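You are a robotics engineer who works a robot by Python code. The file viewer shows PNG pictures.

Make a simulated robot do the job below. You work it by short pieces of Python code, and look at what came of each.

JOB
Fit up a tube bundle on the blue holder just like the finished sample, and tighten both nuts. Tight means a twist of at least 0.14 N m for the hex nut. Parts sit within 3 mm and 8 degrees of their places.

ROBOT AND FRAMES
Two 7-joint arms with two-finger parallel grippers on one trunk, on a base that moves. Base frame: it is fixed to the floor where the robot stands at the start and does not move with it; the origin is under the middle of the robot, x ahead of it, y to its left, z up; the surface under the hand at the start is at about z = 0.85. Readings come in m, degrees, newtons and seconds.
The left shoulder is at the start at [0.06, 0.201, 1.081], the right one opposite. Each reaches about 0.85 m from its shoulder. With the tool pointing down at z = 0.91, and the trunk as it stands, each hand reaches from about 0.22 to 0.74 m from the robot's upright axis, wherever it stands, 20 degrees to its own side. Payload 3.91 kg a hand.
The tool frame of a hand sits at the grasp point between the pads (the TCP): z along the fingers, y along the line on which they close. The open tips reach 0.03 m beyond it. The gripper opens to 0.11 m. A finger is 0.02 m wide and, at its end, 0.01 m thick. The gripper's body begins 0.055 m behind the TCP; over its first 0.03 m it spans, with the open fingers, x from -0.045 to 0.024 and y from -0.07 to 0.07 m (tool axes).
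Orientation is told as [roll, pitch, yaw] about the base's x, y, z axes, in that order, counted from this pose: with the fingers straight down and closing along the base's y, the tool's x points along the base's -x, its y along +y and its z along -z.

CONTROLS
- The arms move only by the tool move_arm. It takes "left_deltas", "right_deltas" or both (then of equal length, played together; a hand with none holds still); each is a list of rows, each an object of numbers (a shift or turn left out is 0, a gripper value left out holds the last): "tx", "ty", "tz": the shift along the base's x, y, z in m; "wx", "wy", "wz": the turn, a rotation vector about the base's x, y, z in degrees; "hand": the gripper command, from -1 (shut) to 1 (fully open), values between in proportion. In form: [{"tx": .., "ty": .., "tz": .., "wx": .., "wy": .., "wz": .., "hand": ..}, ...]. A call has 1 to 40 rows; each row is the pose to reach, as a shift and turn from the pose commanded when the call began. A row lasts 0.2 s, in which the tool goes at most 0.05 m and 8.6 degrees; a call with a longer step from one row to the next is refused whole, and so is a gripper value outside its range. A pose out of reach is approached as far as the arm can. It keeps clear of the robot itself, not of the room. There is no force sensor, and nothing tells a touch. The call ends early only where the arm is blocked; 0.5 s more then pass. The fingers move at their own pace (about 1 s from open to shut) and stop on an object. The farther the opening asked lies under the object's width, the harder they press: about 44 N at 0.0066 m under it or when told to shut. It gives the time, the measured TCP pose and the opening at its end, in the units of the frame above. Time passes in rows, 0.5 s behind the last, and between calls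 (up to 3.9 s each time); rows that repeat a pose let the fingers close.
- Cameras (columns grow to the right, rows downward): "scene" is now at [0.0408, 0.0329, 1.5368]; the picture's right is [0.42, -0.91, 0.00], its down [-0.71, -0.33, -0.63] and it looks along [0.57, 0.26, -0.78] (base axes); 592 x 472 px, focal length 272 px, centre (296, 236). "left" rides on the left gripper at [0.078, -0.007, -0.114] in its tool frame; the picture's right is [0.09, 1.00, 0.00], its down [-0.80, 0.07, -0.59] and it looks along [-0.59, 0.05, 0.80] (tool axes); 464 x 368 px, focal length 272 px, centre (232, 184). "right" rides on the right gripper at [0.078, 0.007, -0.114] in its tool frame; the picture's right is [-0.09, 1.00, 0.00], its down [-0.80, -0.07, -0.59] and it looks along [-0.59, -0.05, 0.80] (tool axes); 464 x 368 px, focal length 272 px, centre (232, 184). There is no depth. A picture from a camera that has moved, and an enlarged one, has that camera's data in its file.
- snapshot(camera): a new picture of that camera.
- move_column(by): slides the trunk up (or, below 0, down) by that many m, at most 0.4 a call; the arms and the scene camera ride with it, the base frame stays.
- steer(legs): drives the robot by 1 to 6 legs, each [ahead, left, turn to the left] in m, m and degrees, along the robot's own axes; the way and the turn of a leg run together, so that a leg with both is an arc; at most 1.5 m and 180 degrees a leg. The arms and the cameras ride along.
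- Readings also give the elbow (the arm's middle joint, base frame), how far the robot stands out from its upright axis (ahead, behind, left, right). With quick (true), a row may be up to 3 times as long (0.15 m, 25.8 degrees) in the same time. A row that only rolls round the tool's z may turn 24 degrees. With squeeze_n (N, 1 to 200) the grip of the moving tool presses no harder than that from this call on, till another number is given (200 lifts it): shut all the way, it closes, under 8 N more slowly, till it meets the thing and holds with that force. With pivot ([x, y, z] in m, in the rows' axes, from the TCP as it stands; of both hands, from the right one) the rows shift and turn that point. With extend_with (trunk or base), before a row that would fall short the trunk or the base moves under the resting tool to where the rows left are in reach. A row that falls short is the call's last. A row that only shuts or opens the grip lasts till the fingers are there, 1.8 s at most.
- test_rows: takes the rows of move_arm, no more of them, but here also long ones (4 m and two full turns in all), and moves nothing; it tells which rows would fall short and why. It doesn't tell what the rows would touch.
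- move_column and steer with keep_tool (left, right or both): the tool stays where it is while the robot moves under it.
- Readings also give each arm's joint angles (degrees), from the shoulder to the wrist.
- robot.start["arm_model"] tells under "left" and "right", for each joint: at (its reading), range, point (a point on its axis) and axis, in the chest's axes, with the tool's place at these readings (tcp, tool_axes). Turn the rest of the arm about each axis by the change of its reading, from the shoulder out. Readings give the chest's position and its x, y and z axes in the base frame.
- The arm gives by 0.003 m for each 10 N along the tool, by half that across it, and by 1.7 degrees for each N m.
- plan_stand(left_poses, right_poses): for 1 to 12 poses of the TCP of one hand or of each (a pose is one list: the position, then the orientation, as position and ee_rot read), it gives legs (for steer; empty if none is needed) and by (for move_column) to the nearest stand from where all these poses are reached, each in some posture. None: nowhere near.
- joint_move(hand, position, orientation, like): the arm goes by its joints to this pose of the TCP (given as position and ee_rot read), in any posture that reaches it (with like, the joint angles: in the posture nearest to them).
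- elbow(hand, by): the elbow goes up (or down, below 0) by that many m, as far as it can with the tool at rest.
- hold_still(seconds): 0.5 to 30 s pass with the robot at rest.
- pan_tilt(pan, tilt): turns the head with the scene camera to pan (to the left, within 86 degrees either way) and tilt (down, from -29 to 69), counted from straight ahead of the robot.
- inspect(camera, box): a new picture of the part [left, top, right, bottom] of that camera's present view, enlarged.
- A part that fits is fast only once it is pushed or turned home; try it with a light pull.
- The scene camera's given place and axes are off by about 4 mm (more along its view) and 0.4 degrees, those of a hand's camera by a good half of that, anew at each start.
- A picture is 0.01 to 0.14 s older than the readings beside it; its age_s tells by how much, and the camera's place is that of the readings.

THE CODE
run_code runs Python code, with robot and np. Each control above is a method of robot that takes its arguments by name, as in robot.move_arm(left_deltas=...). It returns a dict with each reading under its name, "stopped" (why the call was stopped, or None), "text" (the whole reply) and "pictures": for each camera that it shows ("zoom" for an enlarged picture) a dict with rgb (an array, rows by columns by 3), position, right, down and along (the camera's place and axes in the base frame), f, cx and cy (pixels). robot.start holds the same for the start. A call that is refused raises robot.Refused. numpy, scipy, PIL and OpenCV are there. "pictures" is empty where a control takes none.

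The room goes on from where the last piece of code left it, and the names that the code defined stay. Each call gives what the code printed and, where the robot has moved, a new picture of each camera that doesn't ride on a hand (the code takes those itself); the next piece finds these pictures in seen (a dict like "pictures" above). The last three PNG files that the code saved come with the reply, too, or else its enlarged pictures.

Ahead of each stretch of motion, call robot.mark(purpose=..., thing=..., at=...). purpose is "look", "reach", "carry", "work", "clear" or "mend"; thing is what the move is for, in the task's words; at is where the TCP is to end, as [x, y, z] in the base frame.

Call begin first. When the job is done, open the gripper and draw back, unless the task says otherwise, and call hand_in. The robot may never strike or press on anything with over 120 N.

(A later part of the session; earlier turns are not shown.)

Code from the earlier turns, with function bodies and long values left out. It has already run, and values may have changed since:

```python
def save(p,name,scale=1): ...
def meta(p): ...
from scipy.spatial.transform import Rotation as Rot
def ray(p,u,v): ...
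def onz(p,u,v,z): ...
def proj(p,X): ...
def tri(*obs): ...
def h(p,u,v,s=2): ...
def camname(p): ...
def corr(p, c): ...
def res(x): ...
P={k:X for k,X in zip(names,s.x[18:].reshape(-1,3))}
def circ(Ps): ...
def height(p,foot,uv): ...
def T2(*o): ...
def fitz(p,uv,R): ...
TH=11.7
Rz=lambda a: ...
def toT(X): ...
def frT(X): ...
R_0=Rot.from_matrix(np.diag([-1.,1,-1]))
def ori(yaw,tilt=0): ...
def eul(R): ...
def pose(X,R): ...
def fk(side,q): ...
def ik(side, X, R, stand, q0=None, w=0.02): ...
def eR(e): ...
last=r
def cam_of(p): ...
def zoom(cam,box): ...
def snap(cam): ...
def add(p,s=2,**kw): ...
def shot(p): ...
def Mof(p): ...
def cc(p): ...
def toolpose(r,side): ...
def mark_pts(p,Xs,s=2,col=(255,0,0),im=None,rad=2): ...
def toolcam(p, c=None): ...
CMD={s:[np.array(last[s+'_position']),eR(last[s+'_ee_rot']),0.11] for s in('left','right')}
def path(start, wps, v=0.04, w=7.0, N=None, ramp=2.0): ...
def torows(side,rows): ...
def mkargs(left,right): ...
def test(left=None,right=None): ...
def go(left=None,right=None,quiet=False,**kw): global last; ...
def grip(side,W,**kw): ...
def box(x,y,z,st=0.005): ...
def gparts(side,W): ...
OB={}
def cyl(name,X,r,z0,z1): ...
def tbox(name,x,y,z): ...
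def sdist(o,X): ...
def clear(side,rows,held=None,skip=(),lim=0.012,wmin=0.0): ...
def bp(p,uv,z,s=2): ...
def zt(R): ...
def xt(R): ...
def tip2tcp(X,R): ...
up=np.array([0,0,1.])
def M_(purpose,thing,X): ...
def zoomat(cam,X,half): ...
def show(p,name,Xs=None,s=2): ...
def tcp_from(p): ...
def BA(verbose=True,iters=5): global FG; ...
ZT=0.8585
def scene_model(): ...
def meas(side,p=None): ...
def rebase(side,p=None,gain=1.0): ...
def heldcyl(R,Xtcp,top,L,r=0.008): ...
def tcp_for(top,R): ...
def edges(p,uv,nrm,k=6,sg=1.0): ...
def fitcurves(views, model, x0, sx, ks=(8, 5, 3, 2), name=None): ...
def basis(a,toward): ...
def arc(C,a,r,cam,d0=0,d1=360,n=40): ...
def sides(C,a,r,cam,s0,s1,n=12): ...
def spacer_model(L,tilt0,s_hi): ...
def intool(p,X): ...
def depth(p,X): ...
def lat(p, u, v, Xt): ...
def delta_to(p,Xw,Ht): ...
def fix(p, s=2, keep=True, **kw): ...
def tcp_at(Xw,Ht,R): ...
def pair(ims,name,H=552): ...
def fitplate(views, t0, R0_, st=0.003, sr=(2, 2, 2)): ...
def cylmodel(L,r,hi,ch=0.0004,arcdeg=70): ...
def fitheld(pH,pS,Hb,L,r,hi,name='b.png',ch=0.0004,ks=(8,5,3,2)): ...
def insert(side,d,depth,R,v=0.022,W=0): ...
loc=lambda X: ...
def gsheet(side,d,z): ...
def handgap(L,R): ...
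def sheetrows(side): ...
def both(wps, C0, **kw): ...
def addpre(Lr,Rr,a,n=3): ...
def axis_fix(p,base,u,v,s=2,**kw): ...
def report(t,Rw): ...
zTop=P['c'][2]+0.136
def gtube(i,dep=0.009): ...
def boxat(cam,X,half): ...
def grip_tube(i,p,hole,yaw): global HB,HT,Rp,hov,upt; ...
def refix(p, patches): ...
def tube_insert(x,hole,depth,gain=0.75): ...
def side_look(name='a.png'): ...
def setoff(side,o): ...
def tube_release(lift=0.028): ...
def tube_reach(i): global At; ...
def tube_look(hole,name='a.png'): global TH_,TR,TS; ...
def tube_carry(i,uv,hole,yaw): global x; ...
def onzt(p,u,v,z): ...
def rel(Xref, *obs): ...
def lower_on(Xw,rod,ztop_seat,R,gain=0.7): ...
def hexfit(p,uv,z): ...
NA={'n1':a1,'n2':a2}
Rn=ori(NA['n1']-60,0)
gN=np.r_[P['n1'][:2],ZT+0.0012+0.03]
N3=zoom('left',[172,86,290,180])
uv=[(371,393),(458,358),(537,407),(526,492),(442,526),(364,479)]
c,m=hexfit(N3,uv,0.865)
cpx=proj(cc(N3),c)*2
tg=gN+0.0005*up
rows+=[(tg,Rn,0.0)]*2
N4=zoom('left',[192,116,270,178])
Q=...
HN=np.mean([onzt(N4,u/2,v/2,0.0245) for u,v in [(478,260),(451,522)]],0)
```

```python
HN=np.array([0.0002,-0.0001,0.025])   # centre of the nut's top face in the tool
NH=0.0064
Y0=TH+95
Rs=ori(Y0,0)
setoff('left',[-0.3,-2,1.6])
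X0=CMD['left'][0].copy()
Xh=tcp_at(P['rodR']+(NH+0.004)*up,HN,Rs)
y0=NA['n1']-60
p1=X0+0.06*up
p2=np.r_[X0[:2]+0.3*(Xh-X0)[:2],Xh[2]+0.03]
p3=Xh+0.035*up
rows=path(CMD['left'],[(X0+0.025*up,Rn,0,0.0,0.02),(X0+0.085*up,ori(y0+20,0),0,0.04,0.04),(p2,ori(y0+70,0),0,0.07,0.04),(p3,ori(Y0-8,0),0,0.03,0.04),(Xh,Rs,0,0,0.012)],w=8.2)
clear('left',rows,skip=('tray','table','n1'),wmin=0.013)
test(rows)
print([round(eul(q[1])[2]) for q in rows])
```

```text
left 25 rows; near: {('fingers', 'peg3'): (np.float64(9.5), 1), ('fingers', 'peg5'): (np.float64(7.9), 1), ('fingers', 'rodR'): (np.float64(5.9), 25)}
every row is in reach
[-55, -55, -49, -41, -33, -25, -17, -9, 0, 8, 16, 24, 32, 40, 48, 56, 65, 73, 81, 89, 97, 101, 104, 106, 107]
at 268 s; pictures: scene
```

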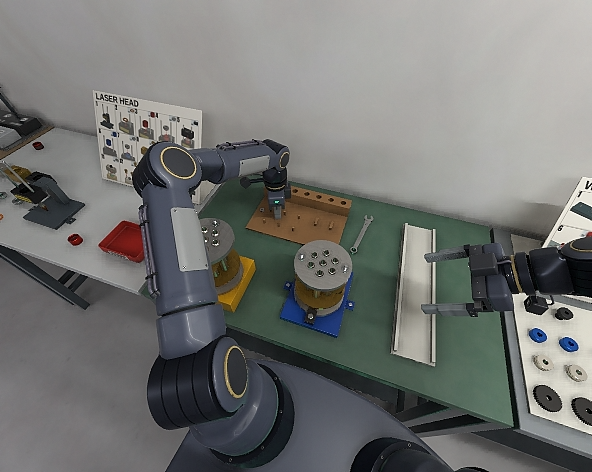

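```python
from scipy.spatial import cKDTree
XR,RR_,WR=CMD['right'];GR=np.vstack([XR+(RR_*R_0).apply(Q) for Q in gparts('right',WR).values()]);tr=cKDTree(GR)
GL=np.vstack(list(gparts('left',0.02).values()))
dm=min((tr.query(Xh-0.015*up+(ori(y,0)*R_0).apply(GL))[0].min(),y) for y in range(-180,180,10));print(dm)
if dm[0]>0.03:
    M_('carry','hex nut',tcp_at(P['rodR']+(NH-0.0025)*up,HN,Rs))
    r=go(rows)
    L1=zoom('left',[192,116,270,178]);R1=zoomat('right',P['rodR'],30)
    show(L1,'l1.png',[P['rodR'],P['rodR']+(NH+0.004)*up]);show(R1,'r1.png',[P['rodR'],P['rodR']+(NH+0.004)*up])
    print(proj(cc(L1),P['rodR'])*2,proj(cc(R1),P['rodR'])*2)
```

```text
(np.float64(0.08865839751973986), 90)
left t 273.2 pos [0.4047, 0.2825, 1.0624] err mm [-0.5  0.9  0.1] deg [-0.07 -0.12  0.2 ] grip 0.0122 q [-14.3, 20.5, 19.5, 107.0, -25.4, 67.1, 147.0]
[466.6089 259.8193] [463.3316 368.2007]
at 273 s; pictures: scene, l1.png, r1.png
```

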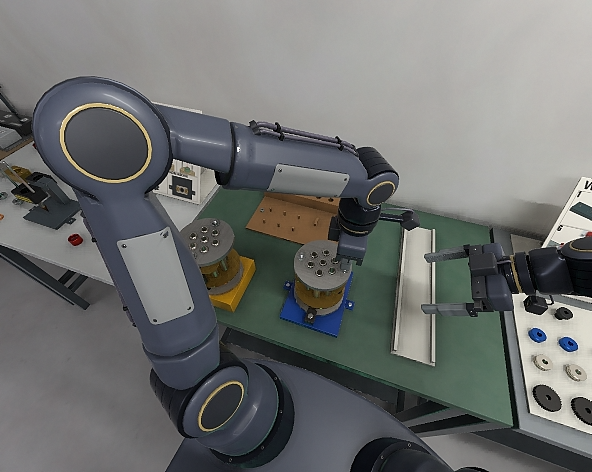

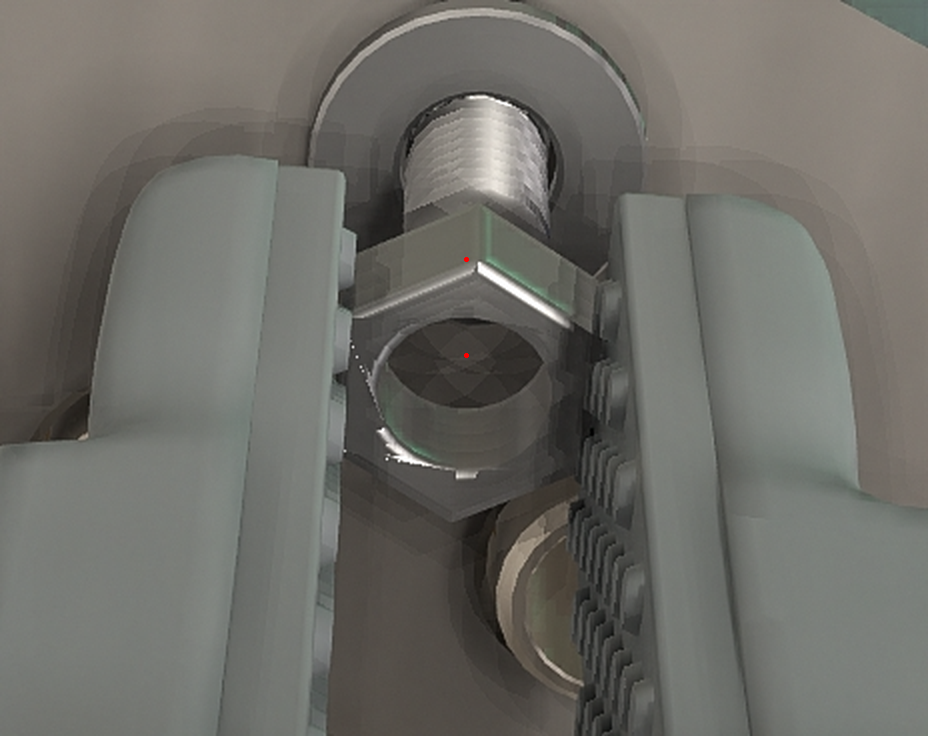

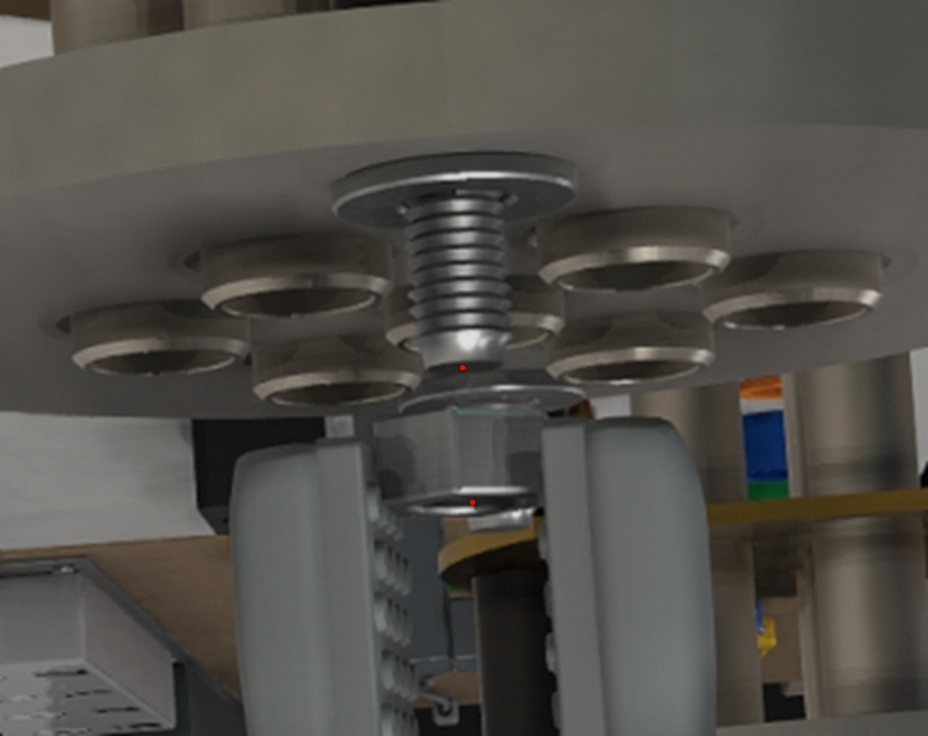

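```python
from PIL import Image, ImageDraw
def enh(p,name,box,lo=None,hi=None,s=6,circles=()):
    a=p['rgb'].astype(float);l,t,r_,b=[int(x/2) for x in box];c=a[t:b,l:r_]
    lo=np.percentile(c,2) if lo is None else lo;hi=np.percentile(c,90) if hi is None else hi
    im=Image.fromarray(np.clip((c-lo)/(hi-lo)*255,0,255).astype('uint8')).resize(((r_-l)*s,(b-t)*s),Image.BICUBIC)
    d=ImageDraw.Draw(im)
    for Q in circles:
        for u,v in Q: x=(u/2-l)*s;y=(v/2-t)*s;d.ellipse([x-1,y-1,x+1,y+1],fill=(255,0,0))
    im.save(name)
def circ(p,X,rad,n=48,off=(0,0)):
    return [proj(cc(p),X+rad*np.array([np.cos(a),np.sin(a),0]))*2+off for a in np.linspace(0,2*np.pi,n,endpoint=False)]
Wc=np.r_[P['rodR'][:2],zTop+0.0016]
print(proj(cc(L1),Wc)*2)
off=np.array([11,23])
enh(L1,'e1.png',(290,0,660,480),30,190,4,[circ(L1,Wc,0.009,off=off),circ(L1,P['rodR'],0.00295,24,off=off),circ(L1,Wc,0.0039,24,off=off)])
enh(L1,'e2.png',(370,290,570,480),40,90,8)
```

```text
[466.1007 152.8827]
at 273 s; pictures: e1.png, e2.png
```

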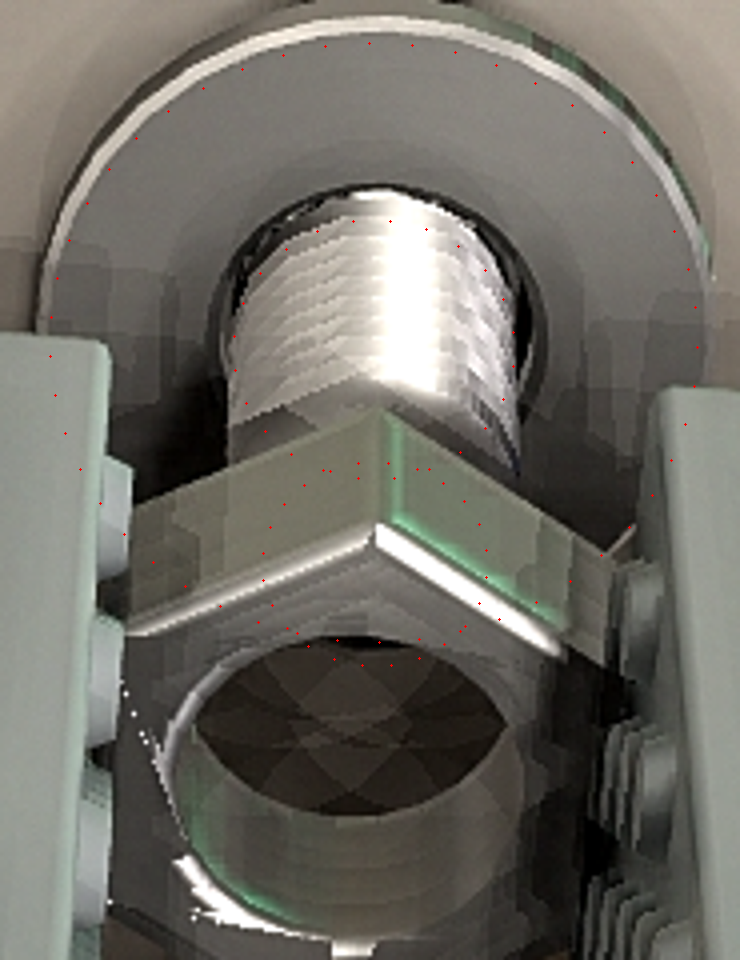

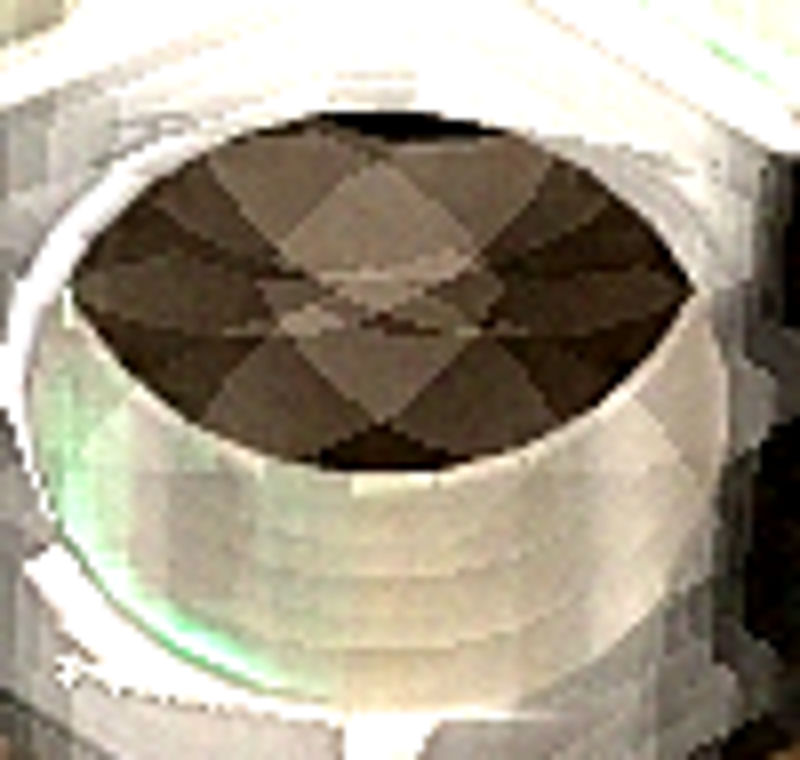

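```python
ntop=proj(toolcam(L1),HN)*2;print(ntop)
Xn=rel(P['rodR'],(L1,(476.5,274),tuple(ntop)),(R1,(463,367),(467,502)))
```

```text
[463.5639 395.0099]
part-ref (T) [ 0.42  1.66 10.14] miss [0.03, 0.03]
at 273 s; pictures: none, as the robot has not moved
```

```python
d=P['rodR']-Xn;X0=CMD['left'][0].copy();dxy=np.r_[0.8*d[:2],0]
rows=path(CMD['left'],[(X0+dxy-0.0015*up,Rs,0,0,0.0015),(X0+dxy-0.0068*up,Rs,0,0,0.002)],ramp=1)
r=go(rows)
def look2(rod,tag=''):
    global L1,R1
    L1=zoom('left',[192,116,270,178]);R1=zoom('right',BOX[rod])
    show(L1,'l1.png');show(R1,'r1.png')
def boxat(cam,X,half):
    p=snap(cam);u,v=proj(cc(p),X);return [int(round(u-half*464/368)),int(round(v-half)),int(round(u+half*464/368)),int(round(v+half))]
BOX={'rodR':boxat('right',P['rodR']-0.002*up,24),'rodL':boxat('right',P['rodL']-0.002*up,20)}
look2('rodR');print(BOX)
```

```text
left t 274.8 pos [0.4045, 0.2802, 1.0547] err mm [-0.6 -0.1 -0.8] deg [ 0.03 -0.1   0.2 ] grip 0.0122 q [-14.7, 21.4, 19.2, 107.6, -26.0, 66.0, 147.8]
{'rodR': [207, 130, 268, 178], 'rodL': [215, 145, 265, 185]}
at 275 s; pictures: scene, l1.png, r1.png
```

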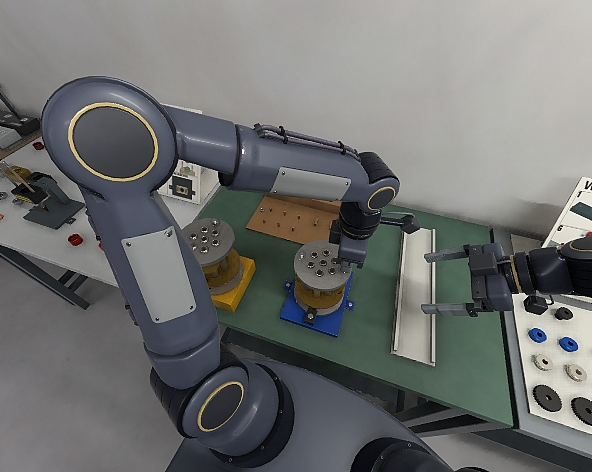

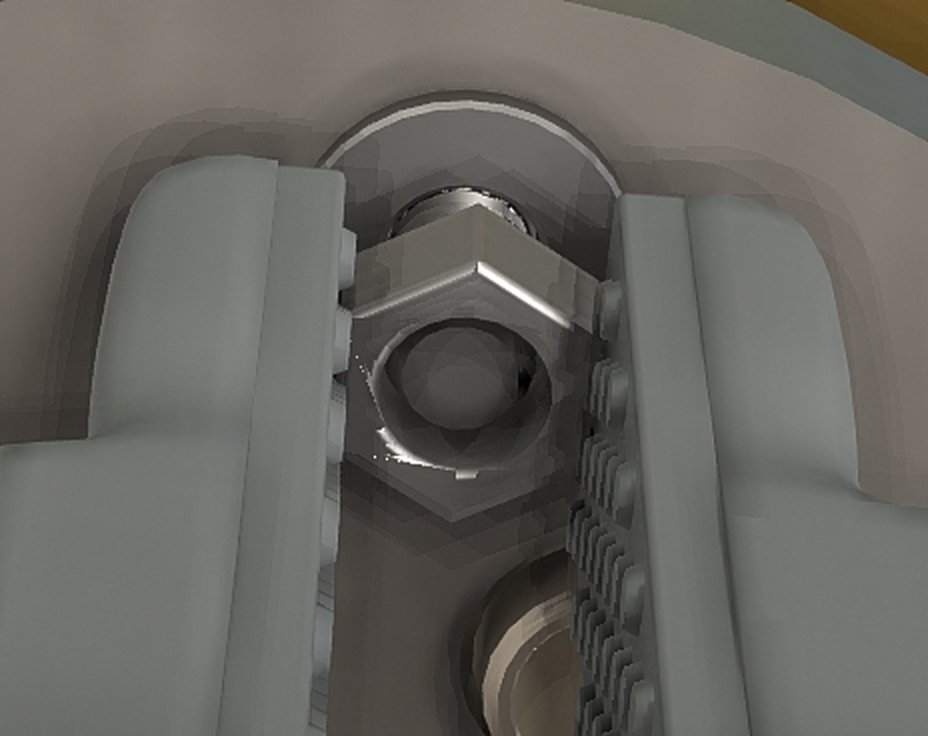

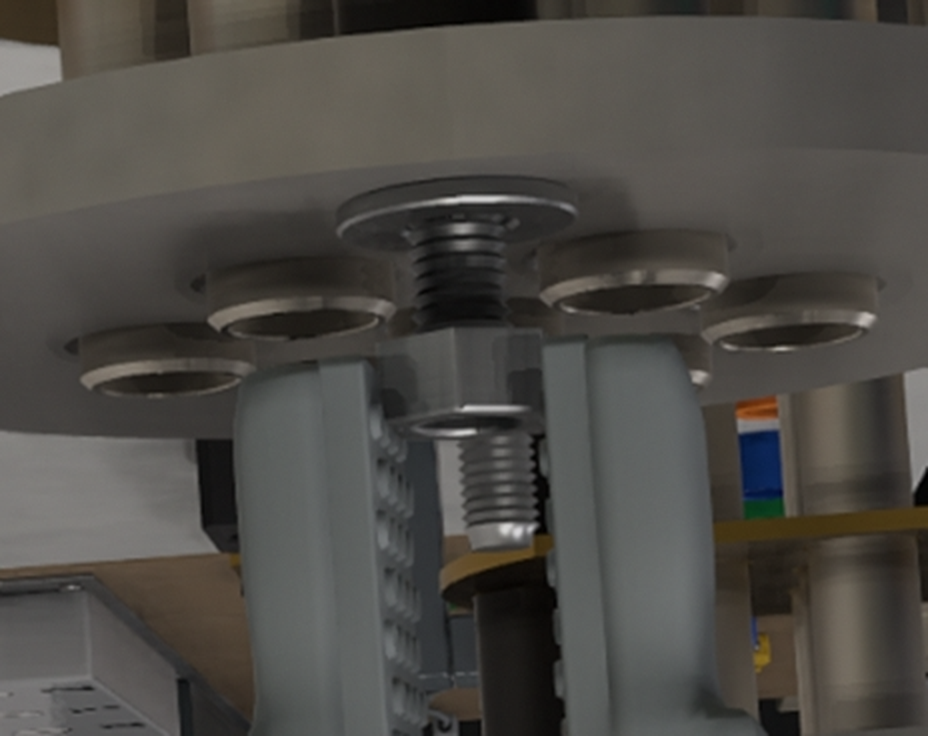

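```python
def rawgo(rows,quiet=False,**kw):
    # rows: (shift vector from the call's start, yaw turn in degrees, width)
    global last
    X0,R0_,_=CMD['left']
    dl=[dict(tx=float(d[0]),ty=float(d[1]),tz=float(d[2]),wz=float(a),hand=float(np.clip(W/0.055-1,-1,1))) for d,a,W in rows]
    r=robot.move_arm(left_deltas=dl,**kw);last=r
    d,a,W=rows[-1];CMD['left']=[X0+np.array(d),Rot.from_rotvec([0,0,np.radians(a)])*R0_,W]
    e=(np.array(r['left_position'])-CMD['left'][0])*1000;an=np.degrees((eR(r['left_ee_rot'])*CMD['left'][1].inv()).as_rotvec())
    if not quiet: print('t',r['t'],'pos',r['left_position'],'err mm',e.round(1),'deg',an.round(2),'grip',r['left_grip_width'],'q',r['left_joint angles'])
    if r['stopped'] or 'short' in r['text']: print('STOP',r['stopped'],r['text'])
    return r
def prof(A,mx=23.5,first=8.0):
    # cumulative angles, eased at both ends
    n=1
    while True:
        s=np.minimum(np.minimum(first*2.0**np.arange(n),first*2.0**np.arange(n)[::-1]),mx)
        if s.sum()>=abs(A): break
        n+=1
    return np.cumsum(s)/s.sum()*A
A=prof(-300);print(A.round(1),len(A))
M_('work','hex nut',CMD['left'][0]-0.0025*up)
rows=[(np.array([0,0,-0.0015-0.001*a/-300]),a,0.0) for a in A]
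try:
    r=rawgo(rows)
except robot.Refused as e:
    print('refused',e)
    r=rawgo([(np.array([0,0,-0.0022]),a,0.0) for a in A])
look2('rodR')
```

```text
[  -7.8  -23.5  -46.5  -69.5  -92.5 -115.5 -138.5 -161.5 -184.5 -207.5
 -230.5 -253.5 -276.5 -292.2 -300. ] 15
t 278.2 pos [0.4044, 0.2794, 1.0523] err mm [-0.7 -0.9 -0.7] deg [0.12 0.07 0.1 ] grip 0.0122 q [22.7, 46.1, 77.4, 107.7, -55.0, 88.1, -125.9]
at 278 s; pictures: scene, l1.png, r1.png
```

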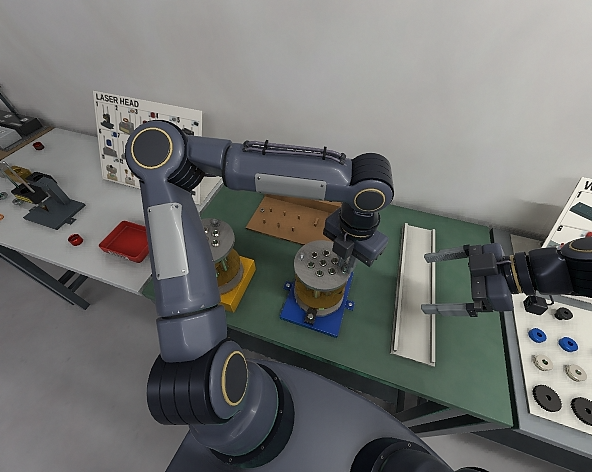

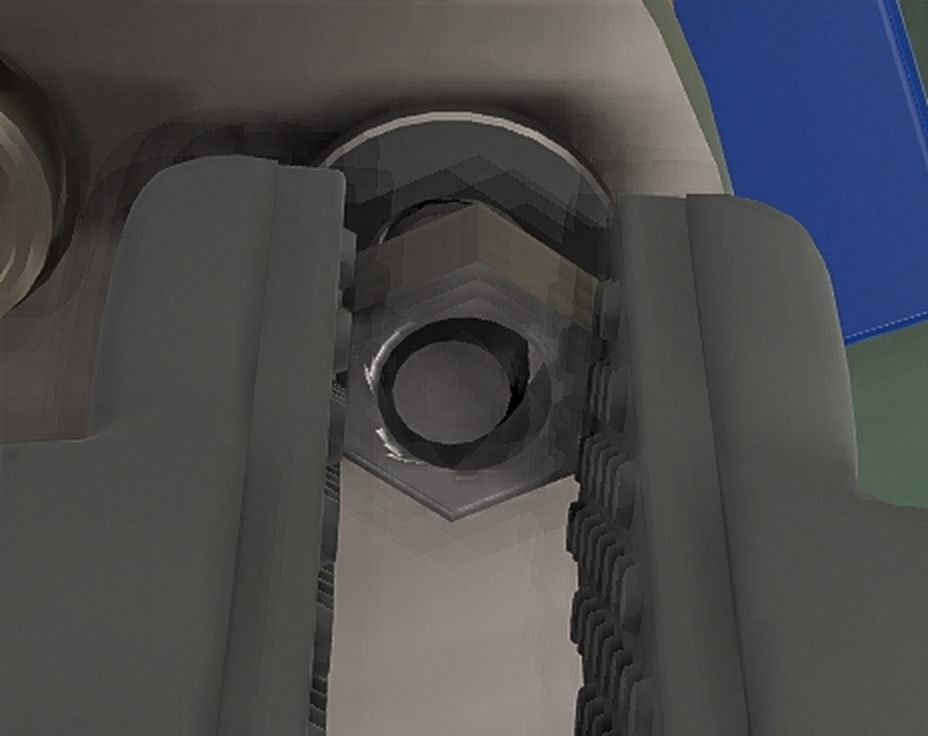

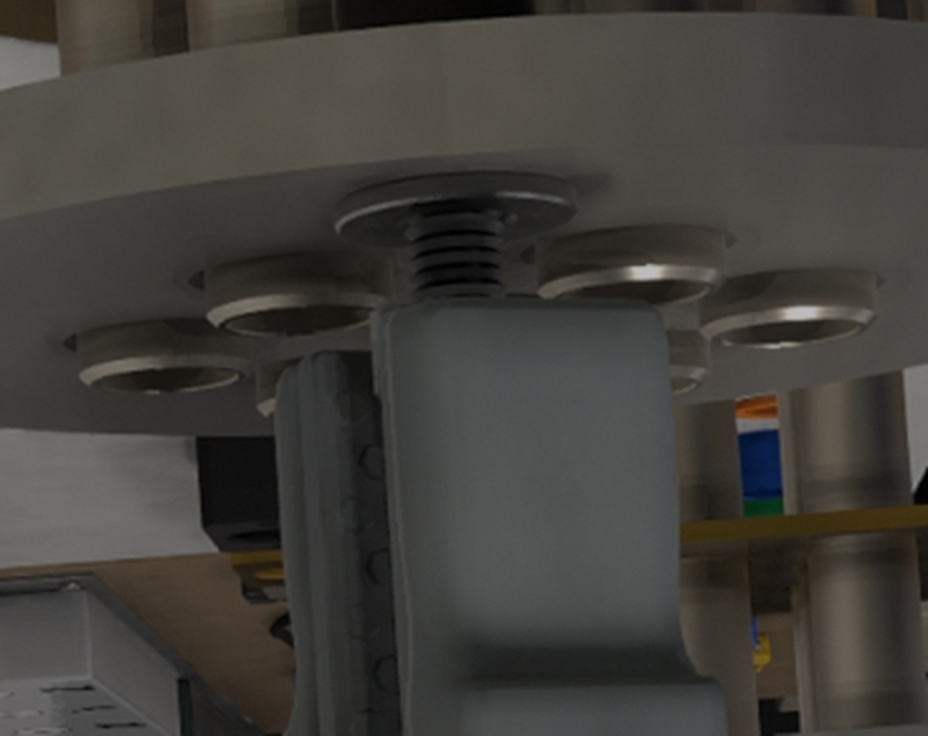

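```python
Z=np.zeros(3)
A=prof(300)
rows=[(Z,0,0.020)]+[(Z,a,0.020) for a in A]
r=rawgo(rows)
look2('rodR')
```

```text
t 282.5 pos [0.4047, 0.2792, 1.0526] err mm [-0.4 -1.1 -0.4] deg [ 0.06 -0.19  0.4 ] grip 0.0201 q [-15.4, 21.4, 18.2, 108.1, -26.0, 65.2, 148.2]
at 283 s; pictures: scene, l1.png, r1.png
```

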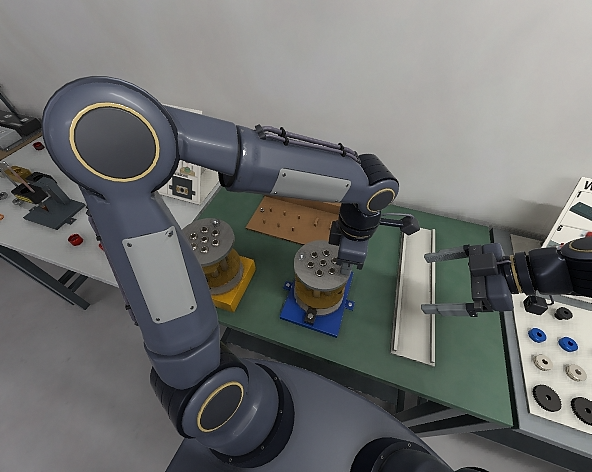

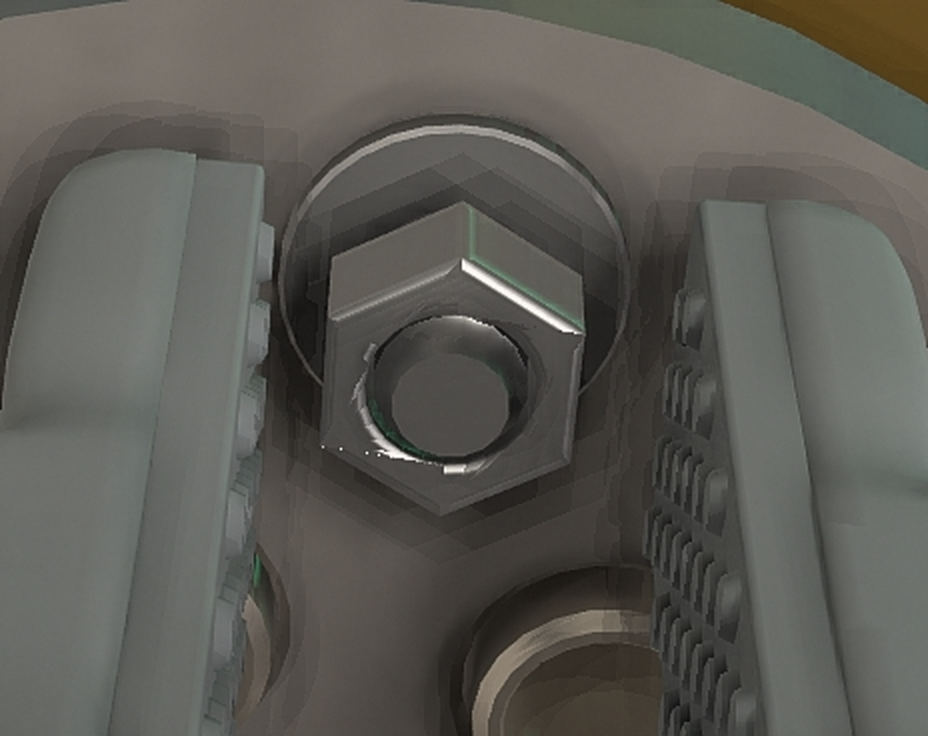

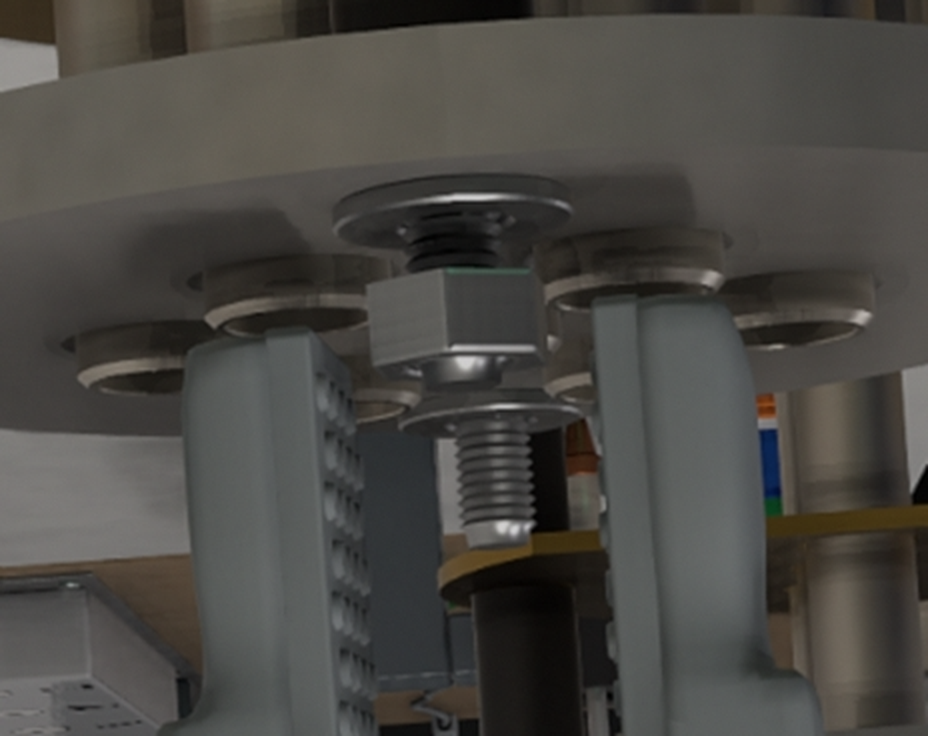

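```python
def hextool(p,uv,z):
    Q=np.array([onzt(p,u/2,v/2,z) for u,v in uv]);c=Q.mean(0);d=Q-c
    ang=np.degrees(np.arctan2(d[:,1],d[:,0]));m=np.degrees(np.angle(np.exp(1j*np.radians(ang*6)).mean()))/6
    print('z',z,'c',(c*1000).round(2),'r',np.linalg.norm(d,axis=1).mean().round(5)*1000,'ang',m.round(1));return c
uv=[(328,319),(464,259),(585,334),(572,460),(441,516),(319,446)]
for z in (0.025,0.026,0.027,0.028): hextool(L1,uv,z)
# heights along the rod axis in the right camera
for h in (0,0.0016,0.008,0.0129,0.0145): print(h,proj(cc(R1),np.r_[P['rodR'][:2],zTop+h])*2)
print(last['left_elbow'] if 'left_elbow' in last else [k for k in last])
```

```text
z 0.025 c [ 0.39 -0.72 25.  ] r 7.34 ang -0.8
z 0.026 c [-0.17 -0.68 26.  ] r 7.39 ang -0.8
z 0.027 c [-0.72 -0.64 27.  ] r 7.44 ang -0.8
z 0.028 c [-1.28 -0.59 28.  ] r 7.49 ang -0.8
0 [448.7727 201.1441]
0.0016 [450.1581 221.4414]
0.008 [455.7082 302.7542]
0.0129 [459.9666 365.1427]
0.0145 [461.3588 385.5397]
[0.188, 0.4652, 1.385]
at 283 s; pictures: none, as the robot has not moved
```

```python
PITCH=0.00125
def cycle(d0=None,ang=300,press=0.0004,dz_next=0.0,Wopen=0.020,back=True,W0=None):
    rows=[];d=np.zeros(3)
    if d0 is not None:
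        d=np.array(d0,float);rows.append((d,0,CMD['left'][2]))
    rows.append((d,0,0.0))
    A=prof(-ang)
    for i,a in enumerate(A): rows.append((d+up*(-press*min(1,(i+1)/3)+PITCH*a/360),a,0.0))
    if back:
        e=rows[-1][0];rows.append((e,-ang,Wopen))
        for a in prof(ang): rows.append((e+up*(press+dz_next)*a/ang,a-ang,Wopen))
    return rows
M_('work','hex nut',CMD['left'][0]-0.003*up)
rows=cycle([0.0003,0.0006,-0.0016],press=0.0007)
r=rawgo(rows);look2('rodR')
```

```text
t 290.8 pos [0.4049, 0.2811, 1.0493] err mm [-0.5  0.2 -1.1] deg [0.19 0.06 0.1 ] grip 0.0198 q [-14.8, 21.7, 18.7, 108.2, -26.3, 65.0, 148.0]
at 291 s; pictures: scene, l1.png, r1.png
```

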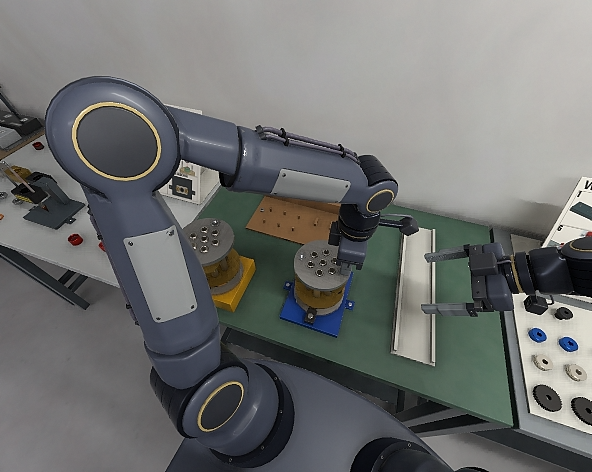

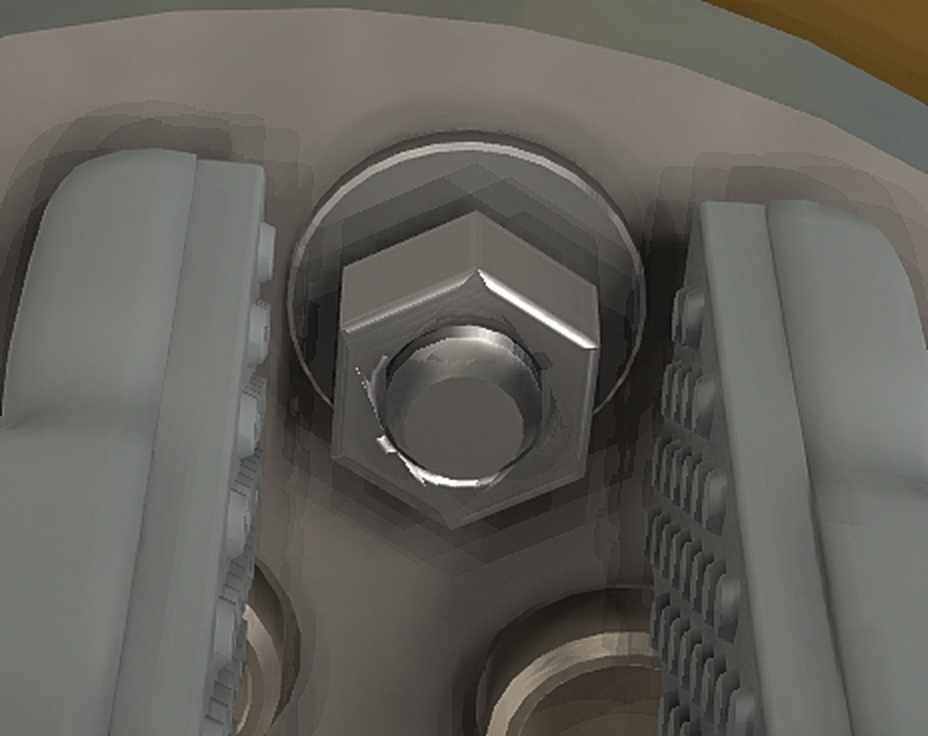

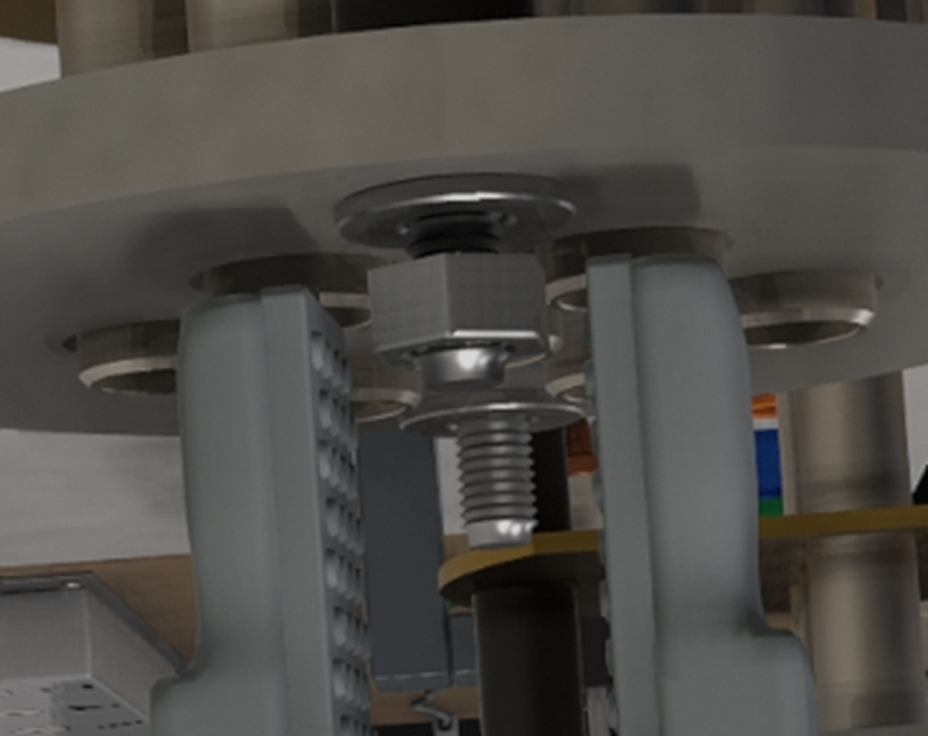

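```python
M_('work','hex nut',CMD['left'][0]-0.002*up)
RS=[]
for dzn in (0.0006,0.0005,0.0):
    r=rawgo(cycle(None,press=0.0002,dz_next=dzn))
    RS.append(zoom('right',BOX['rodR']))
look2('rodR')
Image.fromarray(np.hstack([q['rgb'][70:230,140:320] for q in RS])).resize((1620,480),Image.BICUBIC).save('rs.png')
```

```text
t 298.4 pos [0.4057, 0.2796, 1.05] err mm [ 0.3 -1.3  0. ] deg [-0.09  0.29  0.1 ] grip 0.0198 q [-14.9, 22.0, 18.6, 107.8, -26.0, 65.2, 147.8]
t 305.8 pos [0.4045, 0.281, 1.0497] err mm [-0.9  0.1  0.3] deg [0.19 0.06 0.1 ] grip 0.0198 q [-15.5, 21.7, 17.9, 108.3, -26.0, 64.9, 147.8]
t 313.4 pos [0.4035, 0.28, 1.0485] err mm [-1.9 -0.9  0.1] deg [ 0.22 -0.04  0.4 ] grip 0.0198 q [-14.7, 21.9, 18.8, 108.4, -26.6, 64.8, 148.5]
at 313 s; pictures: scene, l1.png, r1.png, rs.png
```

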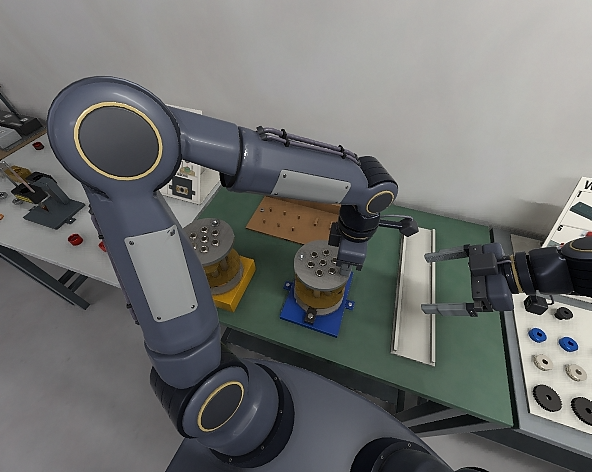

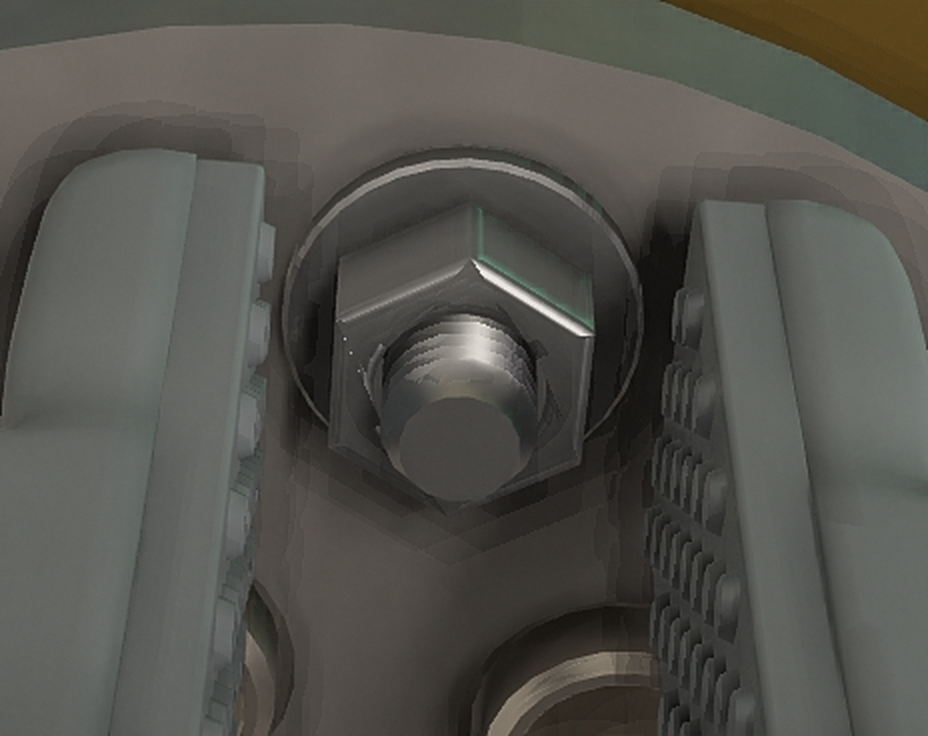

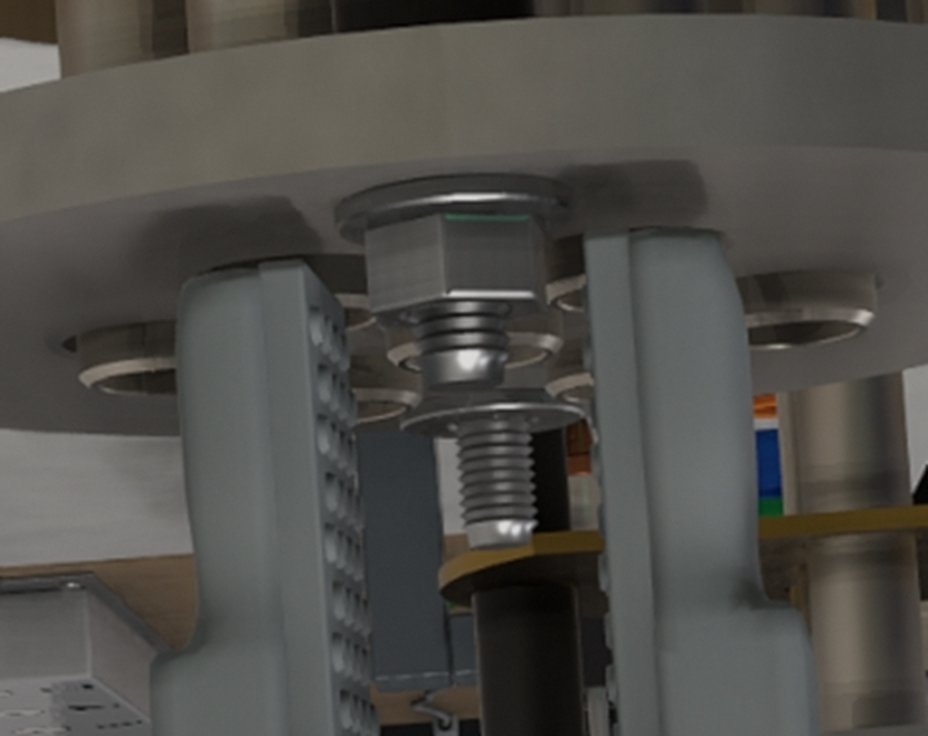

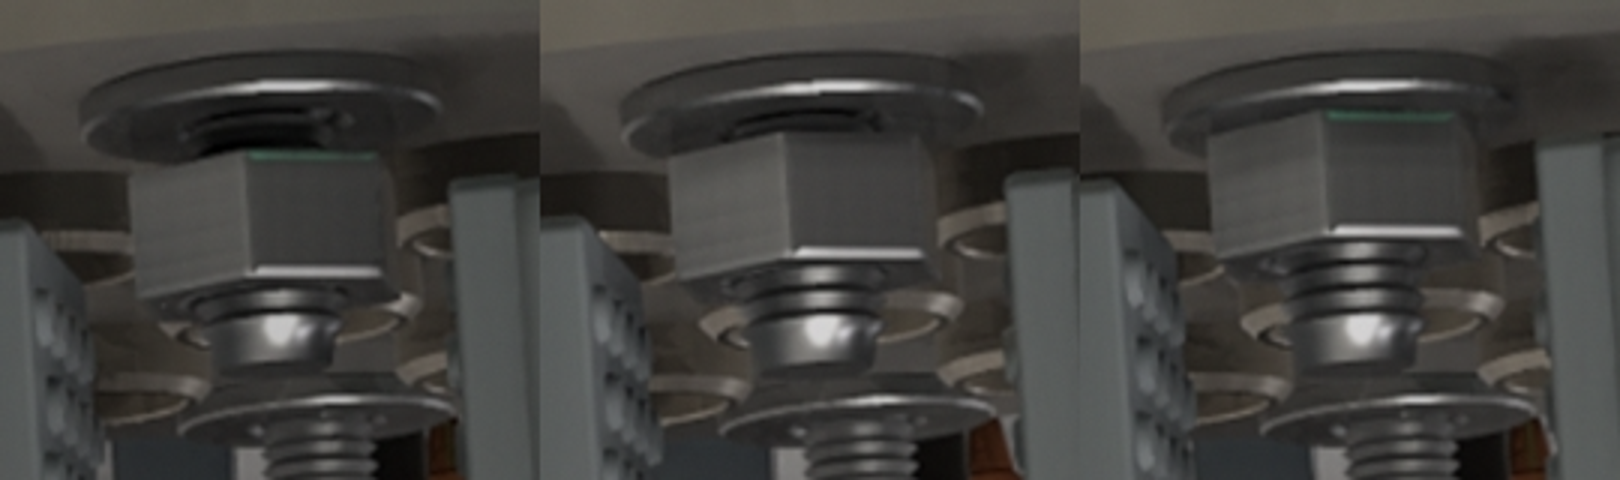

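```python
M_('work','hex nut',CMD['left'][0]-0.0012*up)
def lag(r): return float(np.degrees((eR(r['left_ee_rot'])*CMD['left'][1].inv()).as_rotvec())[2])
r=rawgo(cycle(None,ang=220,press=0.0001,back=False))
tot=220;g0=r['left_grip_width'];TS=[zoom('left',[192,116,270,178])]
while tot<320 and lag(r)<0.7 and r['left_grip_width']<g0+0.0005:
    r=rawgo([(up*PITCH*a/360,a,0.0) for a in (-7,-14,-20)]);tot+=20
    TS.append(zoom('left',[192,116,270,178]))
print(tot)
look2('rodR')
Image.fromarray(np.hstack([q['rgb'][60:290,130:340] for q in TS])).resize((315*len(TS),345),Image.BICUBIC).save('rs.png')
```

```text
t 316.9 pos [0.4041, 0.2808, 1.047] err mm [-1.3 -0.1 -0.5] deg [ 0.14 -0.17 -0.1 ] grip 0.012 q [15.5, 33.7, 60.4, 108.5, -44.9, 76.2, -55.3]
t 317.8 pos [0.4041, 0.2808, 1.0469] err mm [-1.3 -0.1 -0.5] deg [ 0.07 -0.07 -0.  ] grip 0.012 q [17.9, 36.6, 65.0, 108.4, -47.6, 78.7, -72.6]
t 318.7 pos [0.4042, 0.2807, 1.0469] err mm [-1.2 -0.2 -0.5] deg [ 0.22 -0.22  0.3 ] grip 0.012 q [19.6, 38.9, 68.3, 108.5, -49.8, 80.7, -90.6]
t 319.6 pos [0.4041, 0.2806, 1.0468] err mm [-1.3 -0.3 -0.5] deg [ 0.24 -0.27  0.8 ] grip 0.0125 q [21.5, 42.2, 72.5, 108.6, -52.6, 83.4, -107.5]
280
at 320 s; pictures: scene, l1.png, r1.png, rs.png
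```

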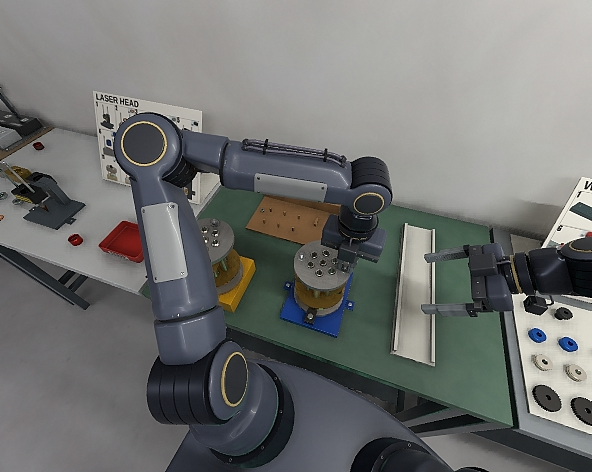

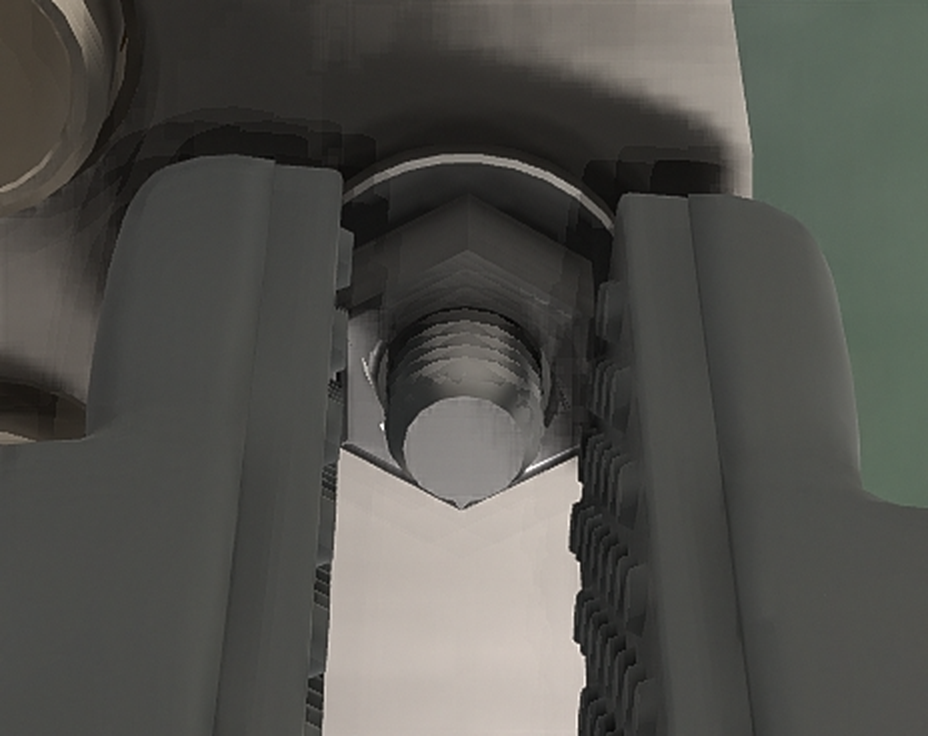

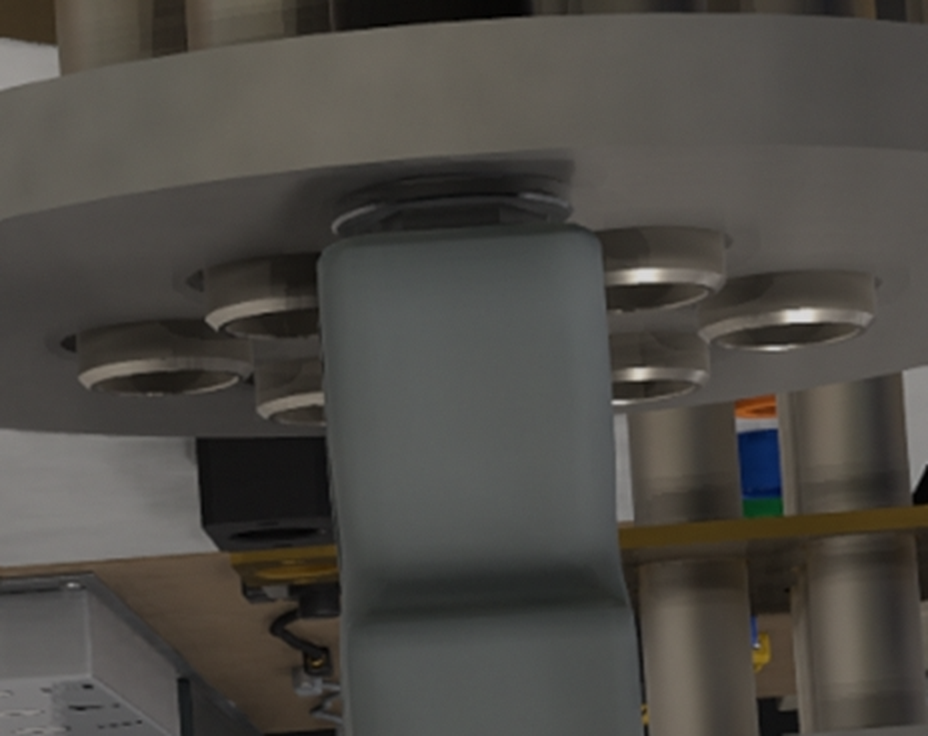

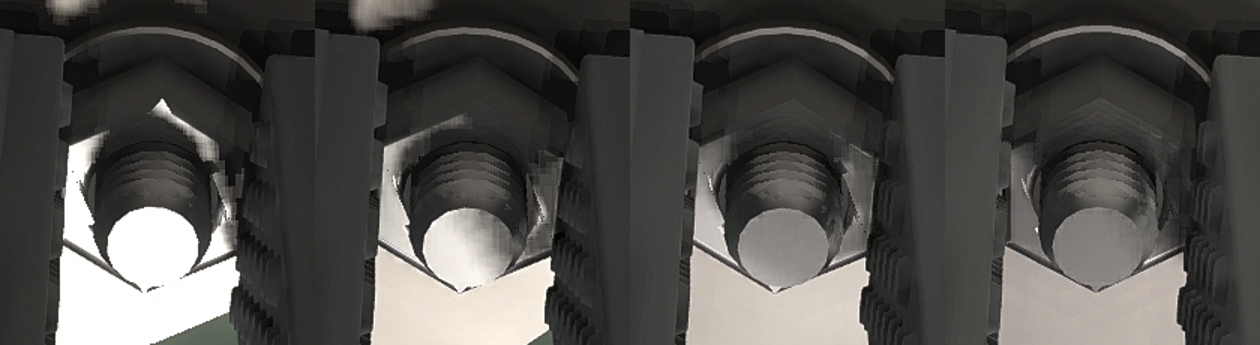

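```python
X0,Rc,_=CMD['left'];X0=X0.copy();yc=Y0-tot
M_('clear','hex nut',X0+0.03*up)
rowsA=[(X0,Rc,0.017)]+path([X0,Rc,0.017],[(X0+0.012*up,Rc,0.017,0,0.015),(X0+0.03*up,Rc,0.024,0,0.02)],ramp=1)
r=go(rowsA)
R3=zoom('right',BOX['rodR']);show(R3,'r3.png')
del OB['n1']
yn=NA['n2'];Rn=ori(yn,0)
gN=np.r_[P['n2'][:2],ZT+0.0012+0.03]
X1=CMD['left'][0].copy();dd=np.r_[(gN-X1)[:2],0];f=lambda t:ori(yc+t*(yn-yc),0)
rowsB=path(CMD['left'],[(X1+0.01*up+0.25*dd,f(0.25),0.024,0.04,0.04),(X1+0.8*dd-0.005*up,f(0.65),0.024,0.08,0.04),(gN+0.06*up,f(0.97),0.024,0.03,0.04),(gN+0.010*up,Rn,0.024,0,0.015)],w=8.2)
clear('left',rowsB+[(gN,Rn,0.024)],skip=('tray','table'),lim=0.02);test(rowsB)
```

```text
left t 321.3 pos [0.4059, 0.2803, 1.0792] err mm [ 0.5 -0.6  1.9] deg [0.2  0.02 0.2 ] grip 0.024 q [20.6, 40.0, 74.4, 104.9, -49.4, 87.3, -110.0]
left 25 rows; near: {('fingers', 'peg5'): (np.float64(8.2), 24), ('fingers', 'n2'): (np.float64(4.1), 25)}
every row is in reach
at 321 s; pictures: scene, r3.png
```

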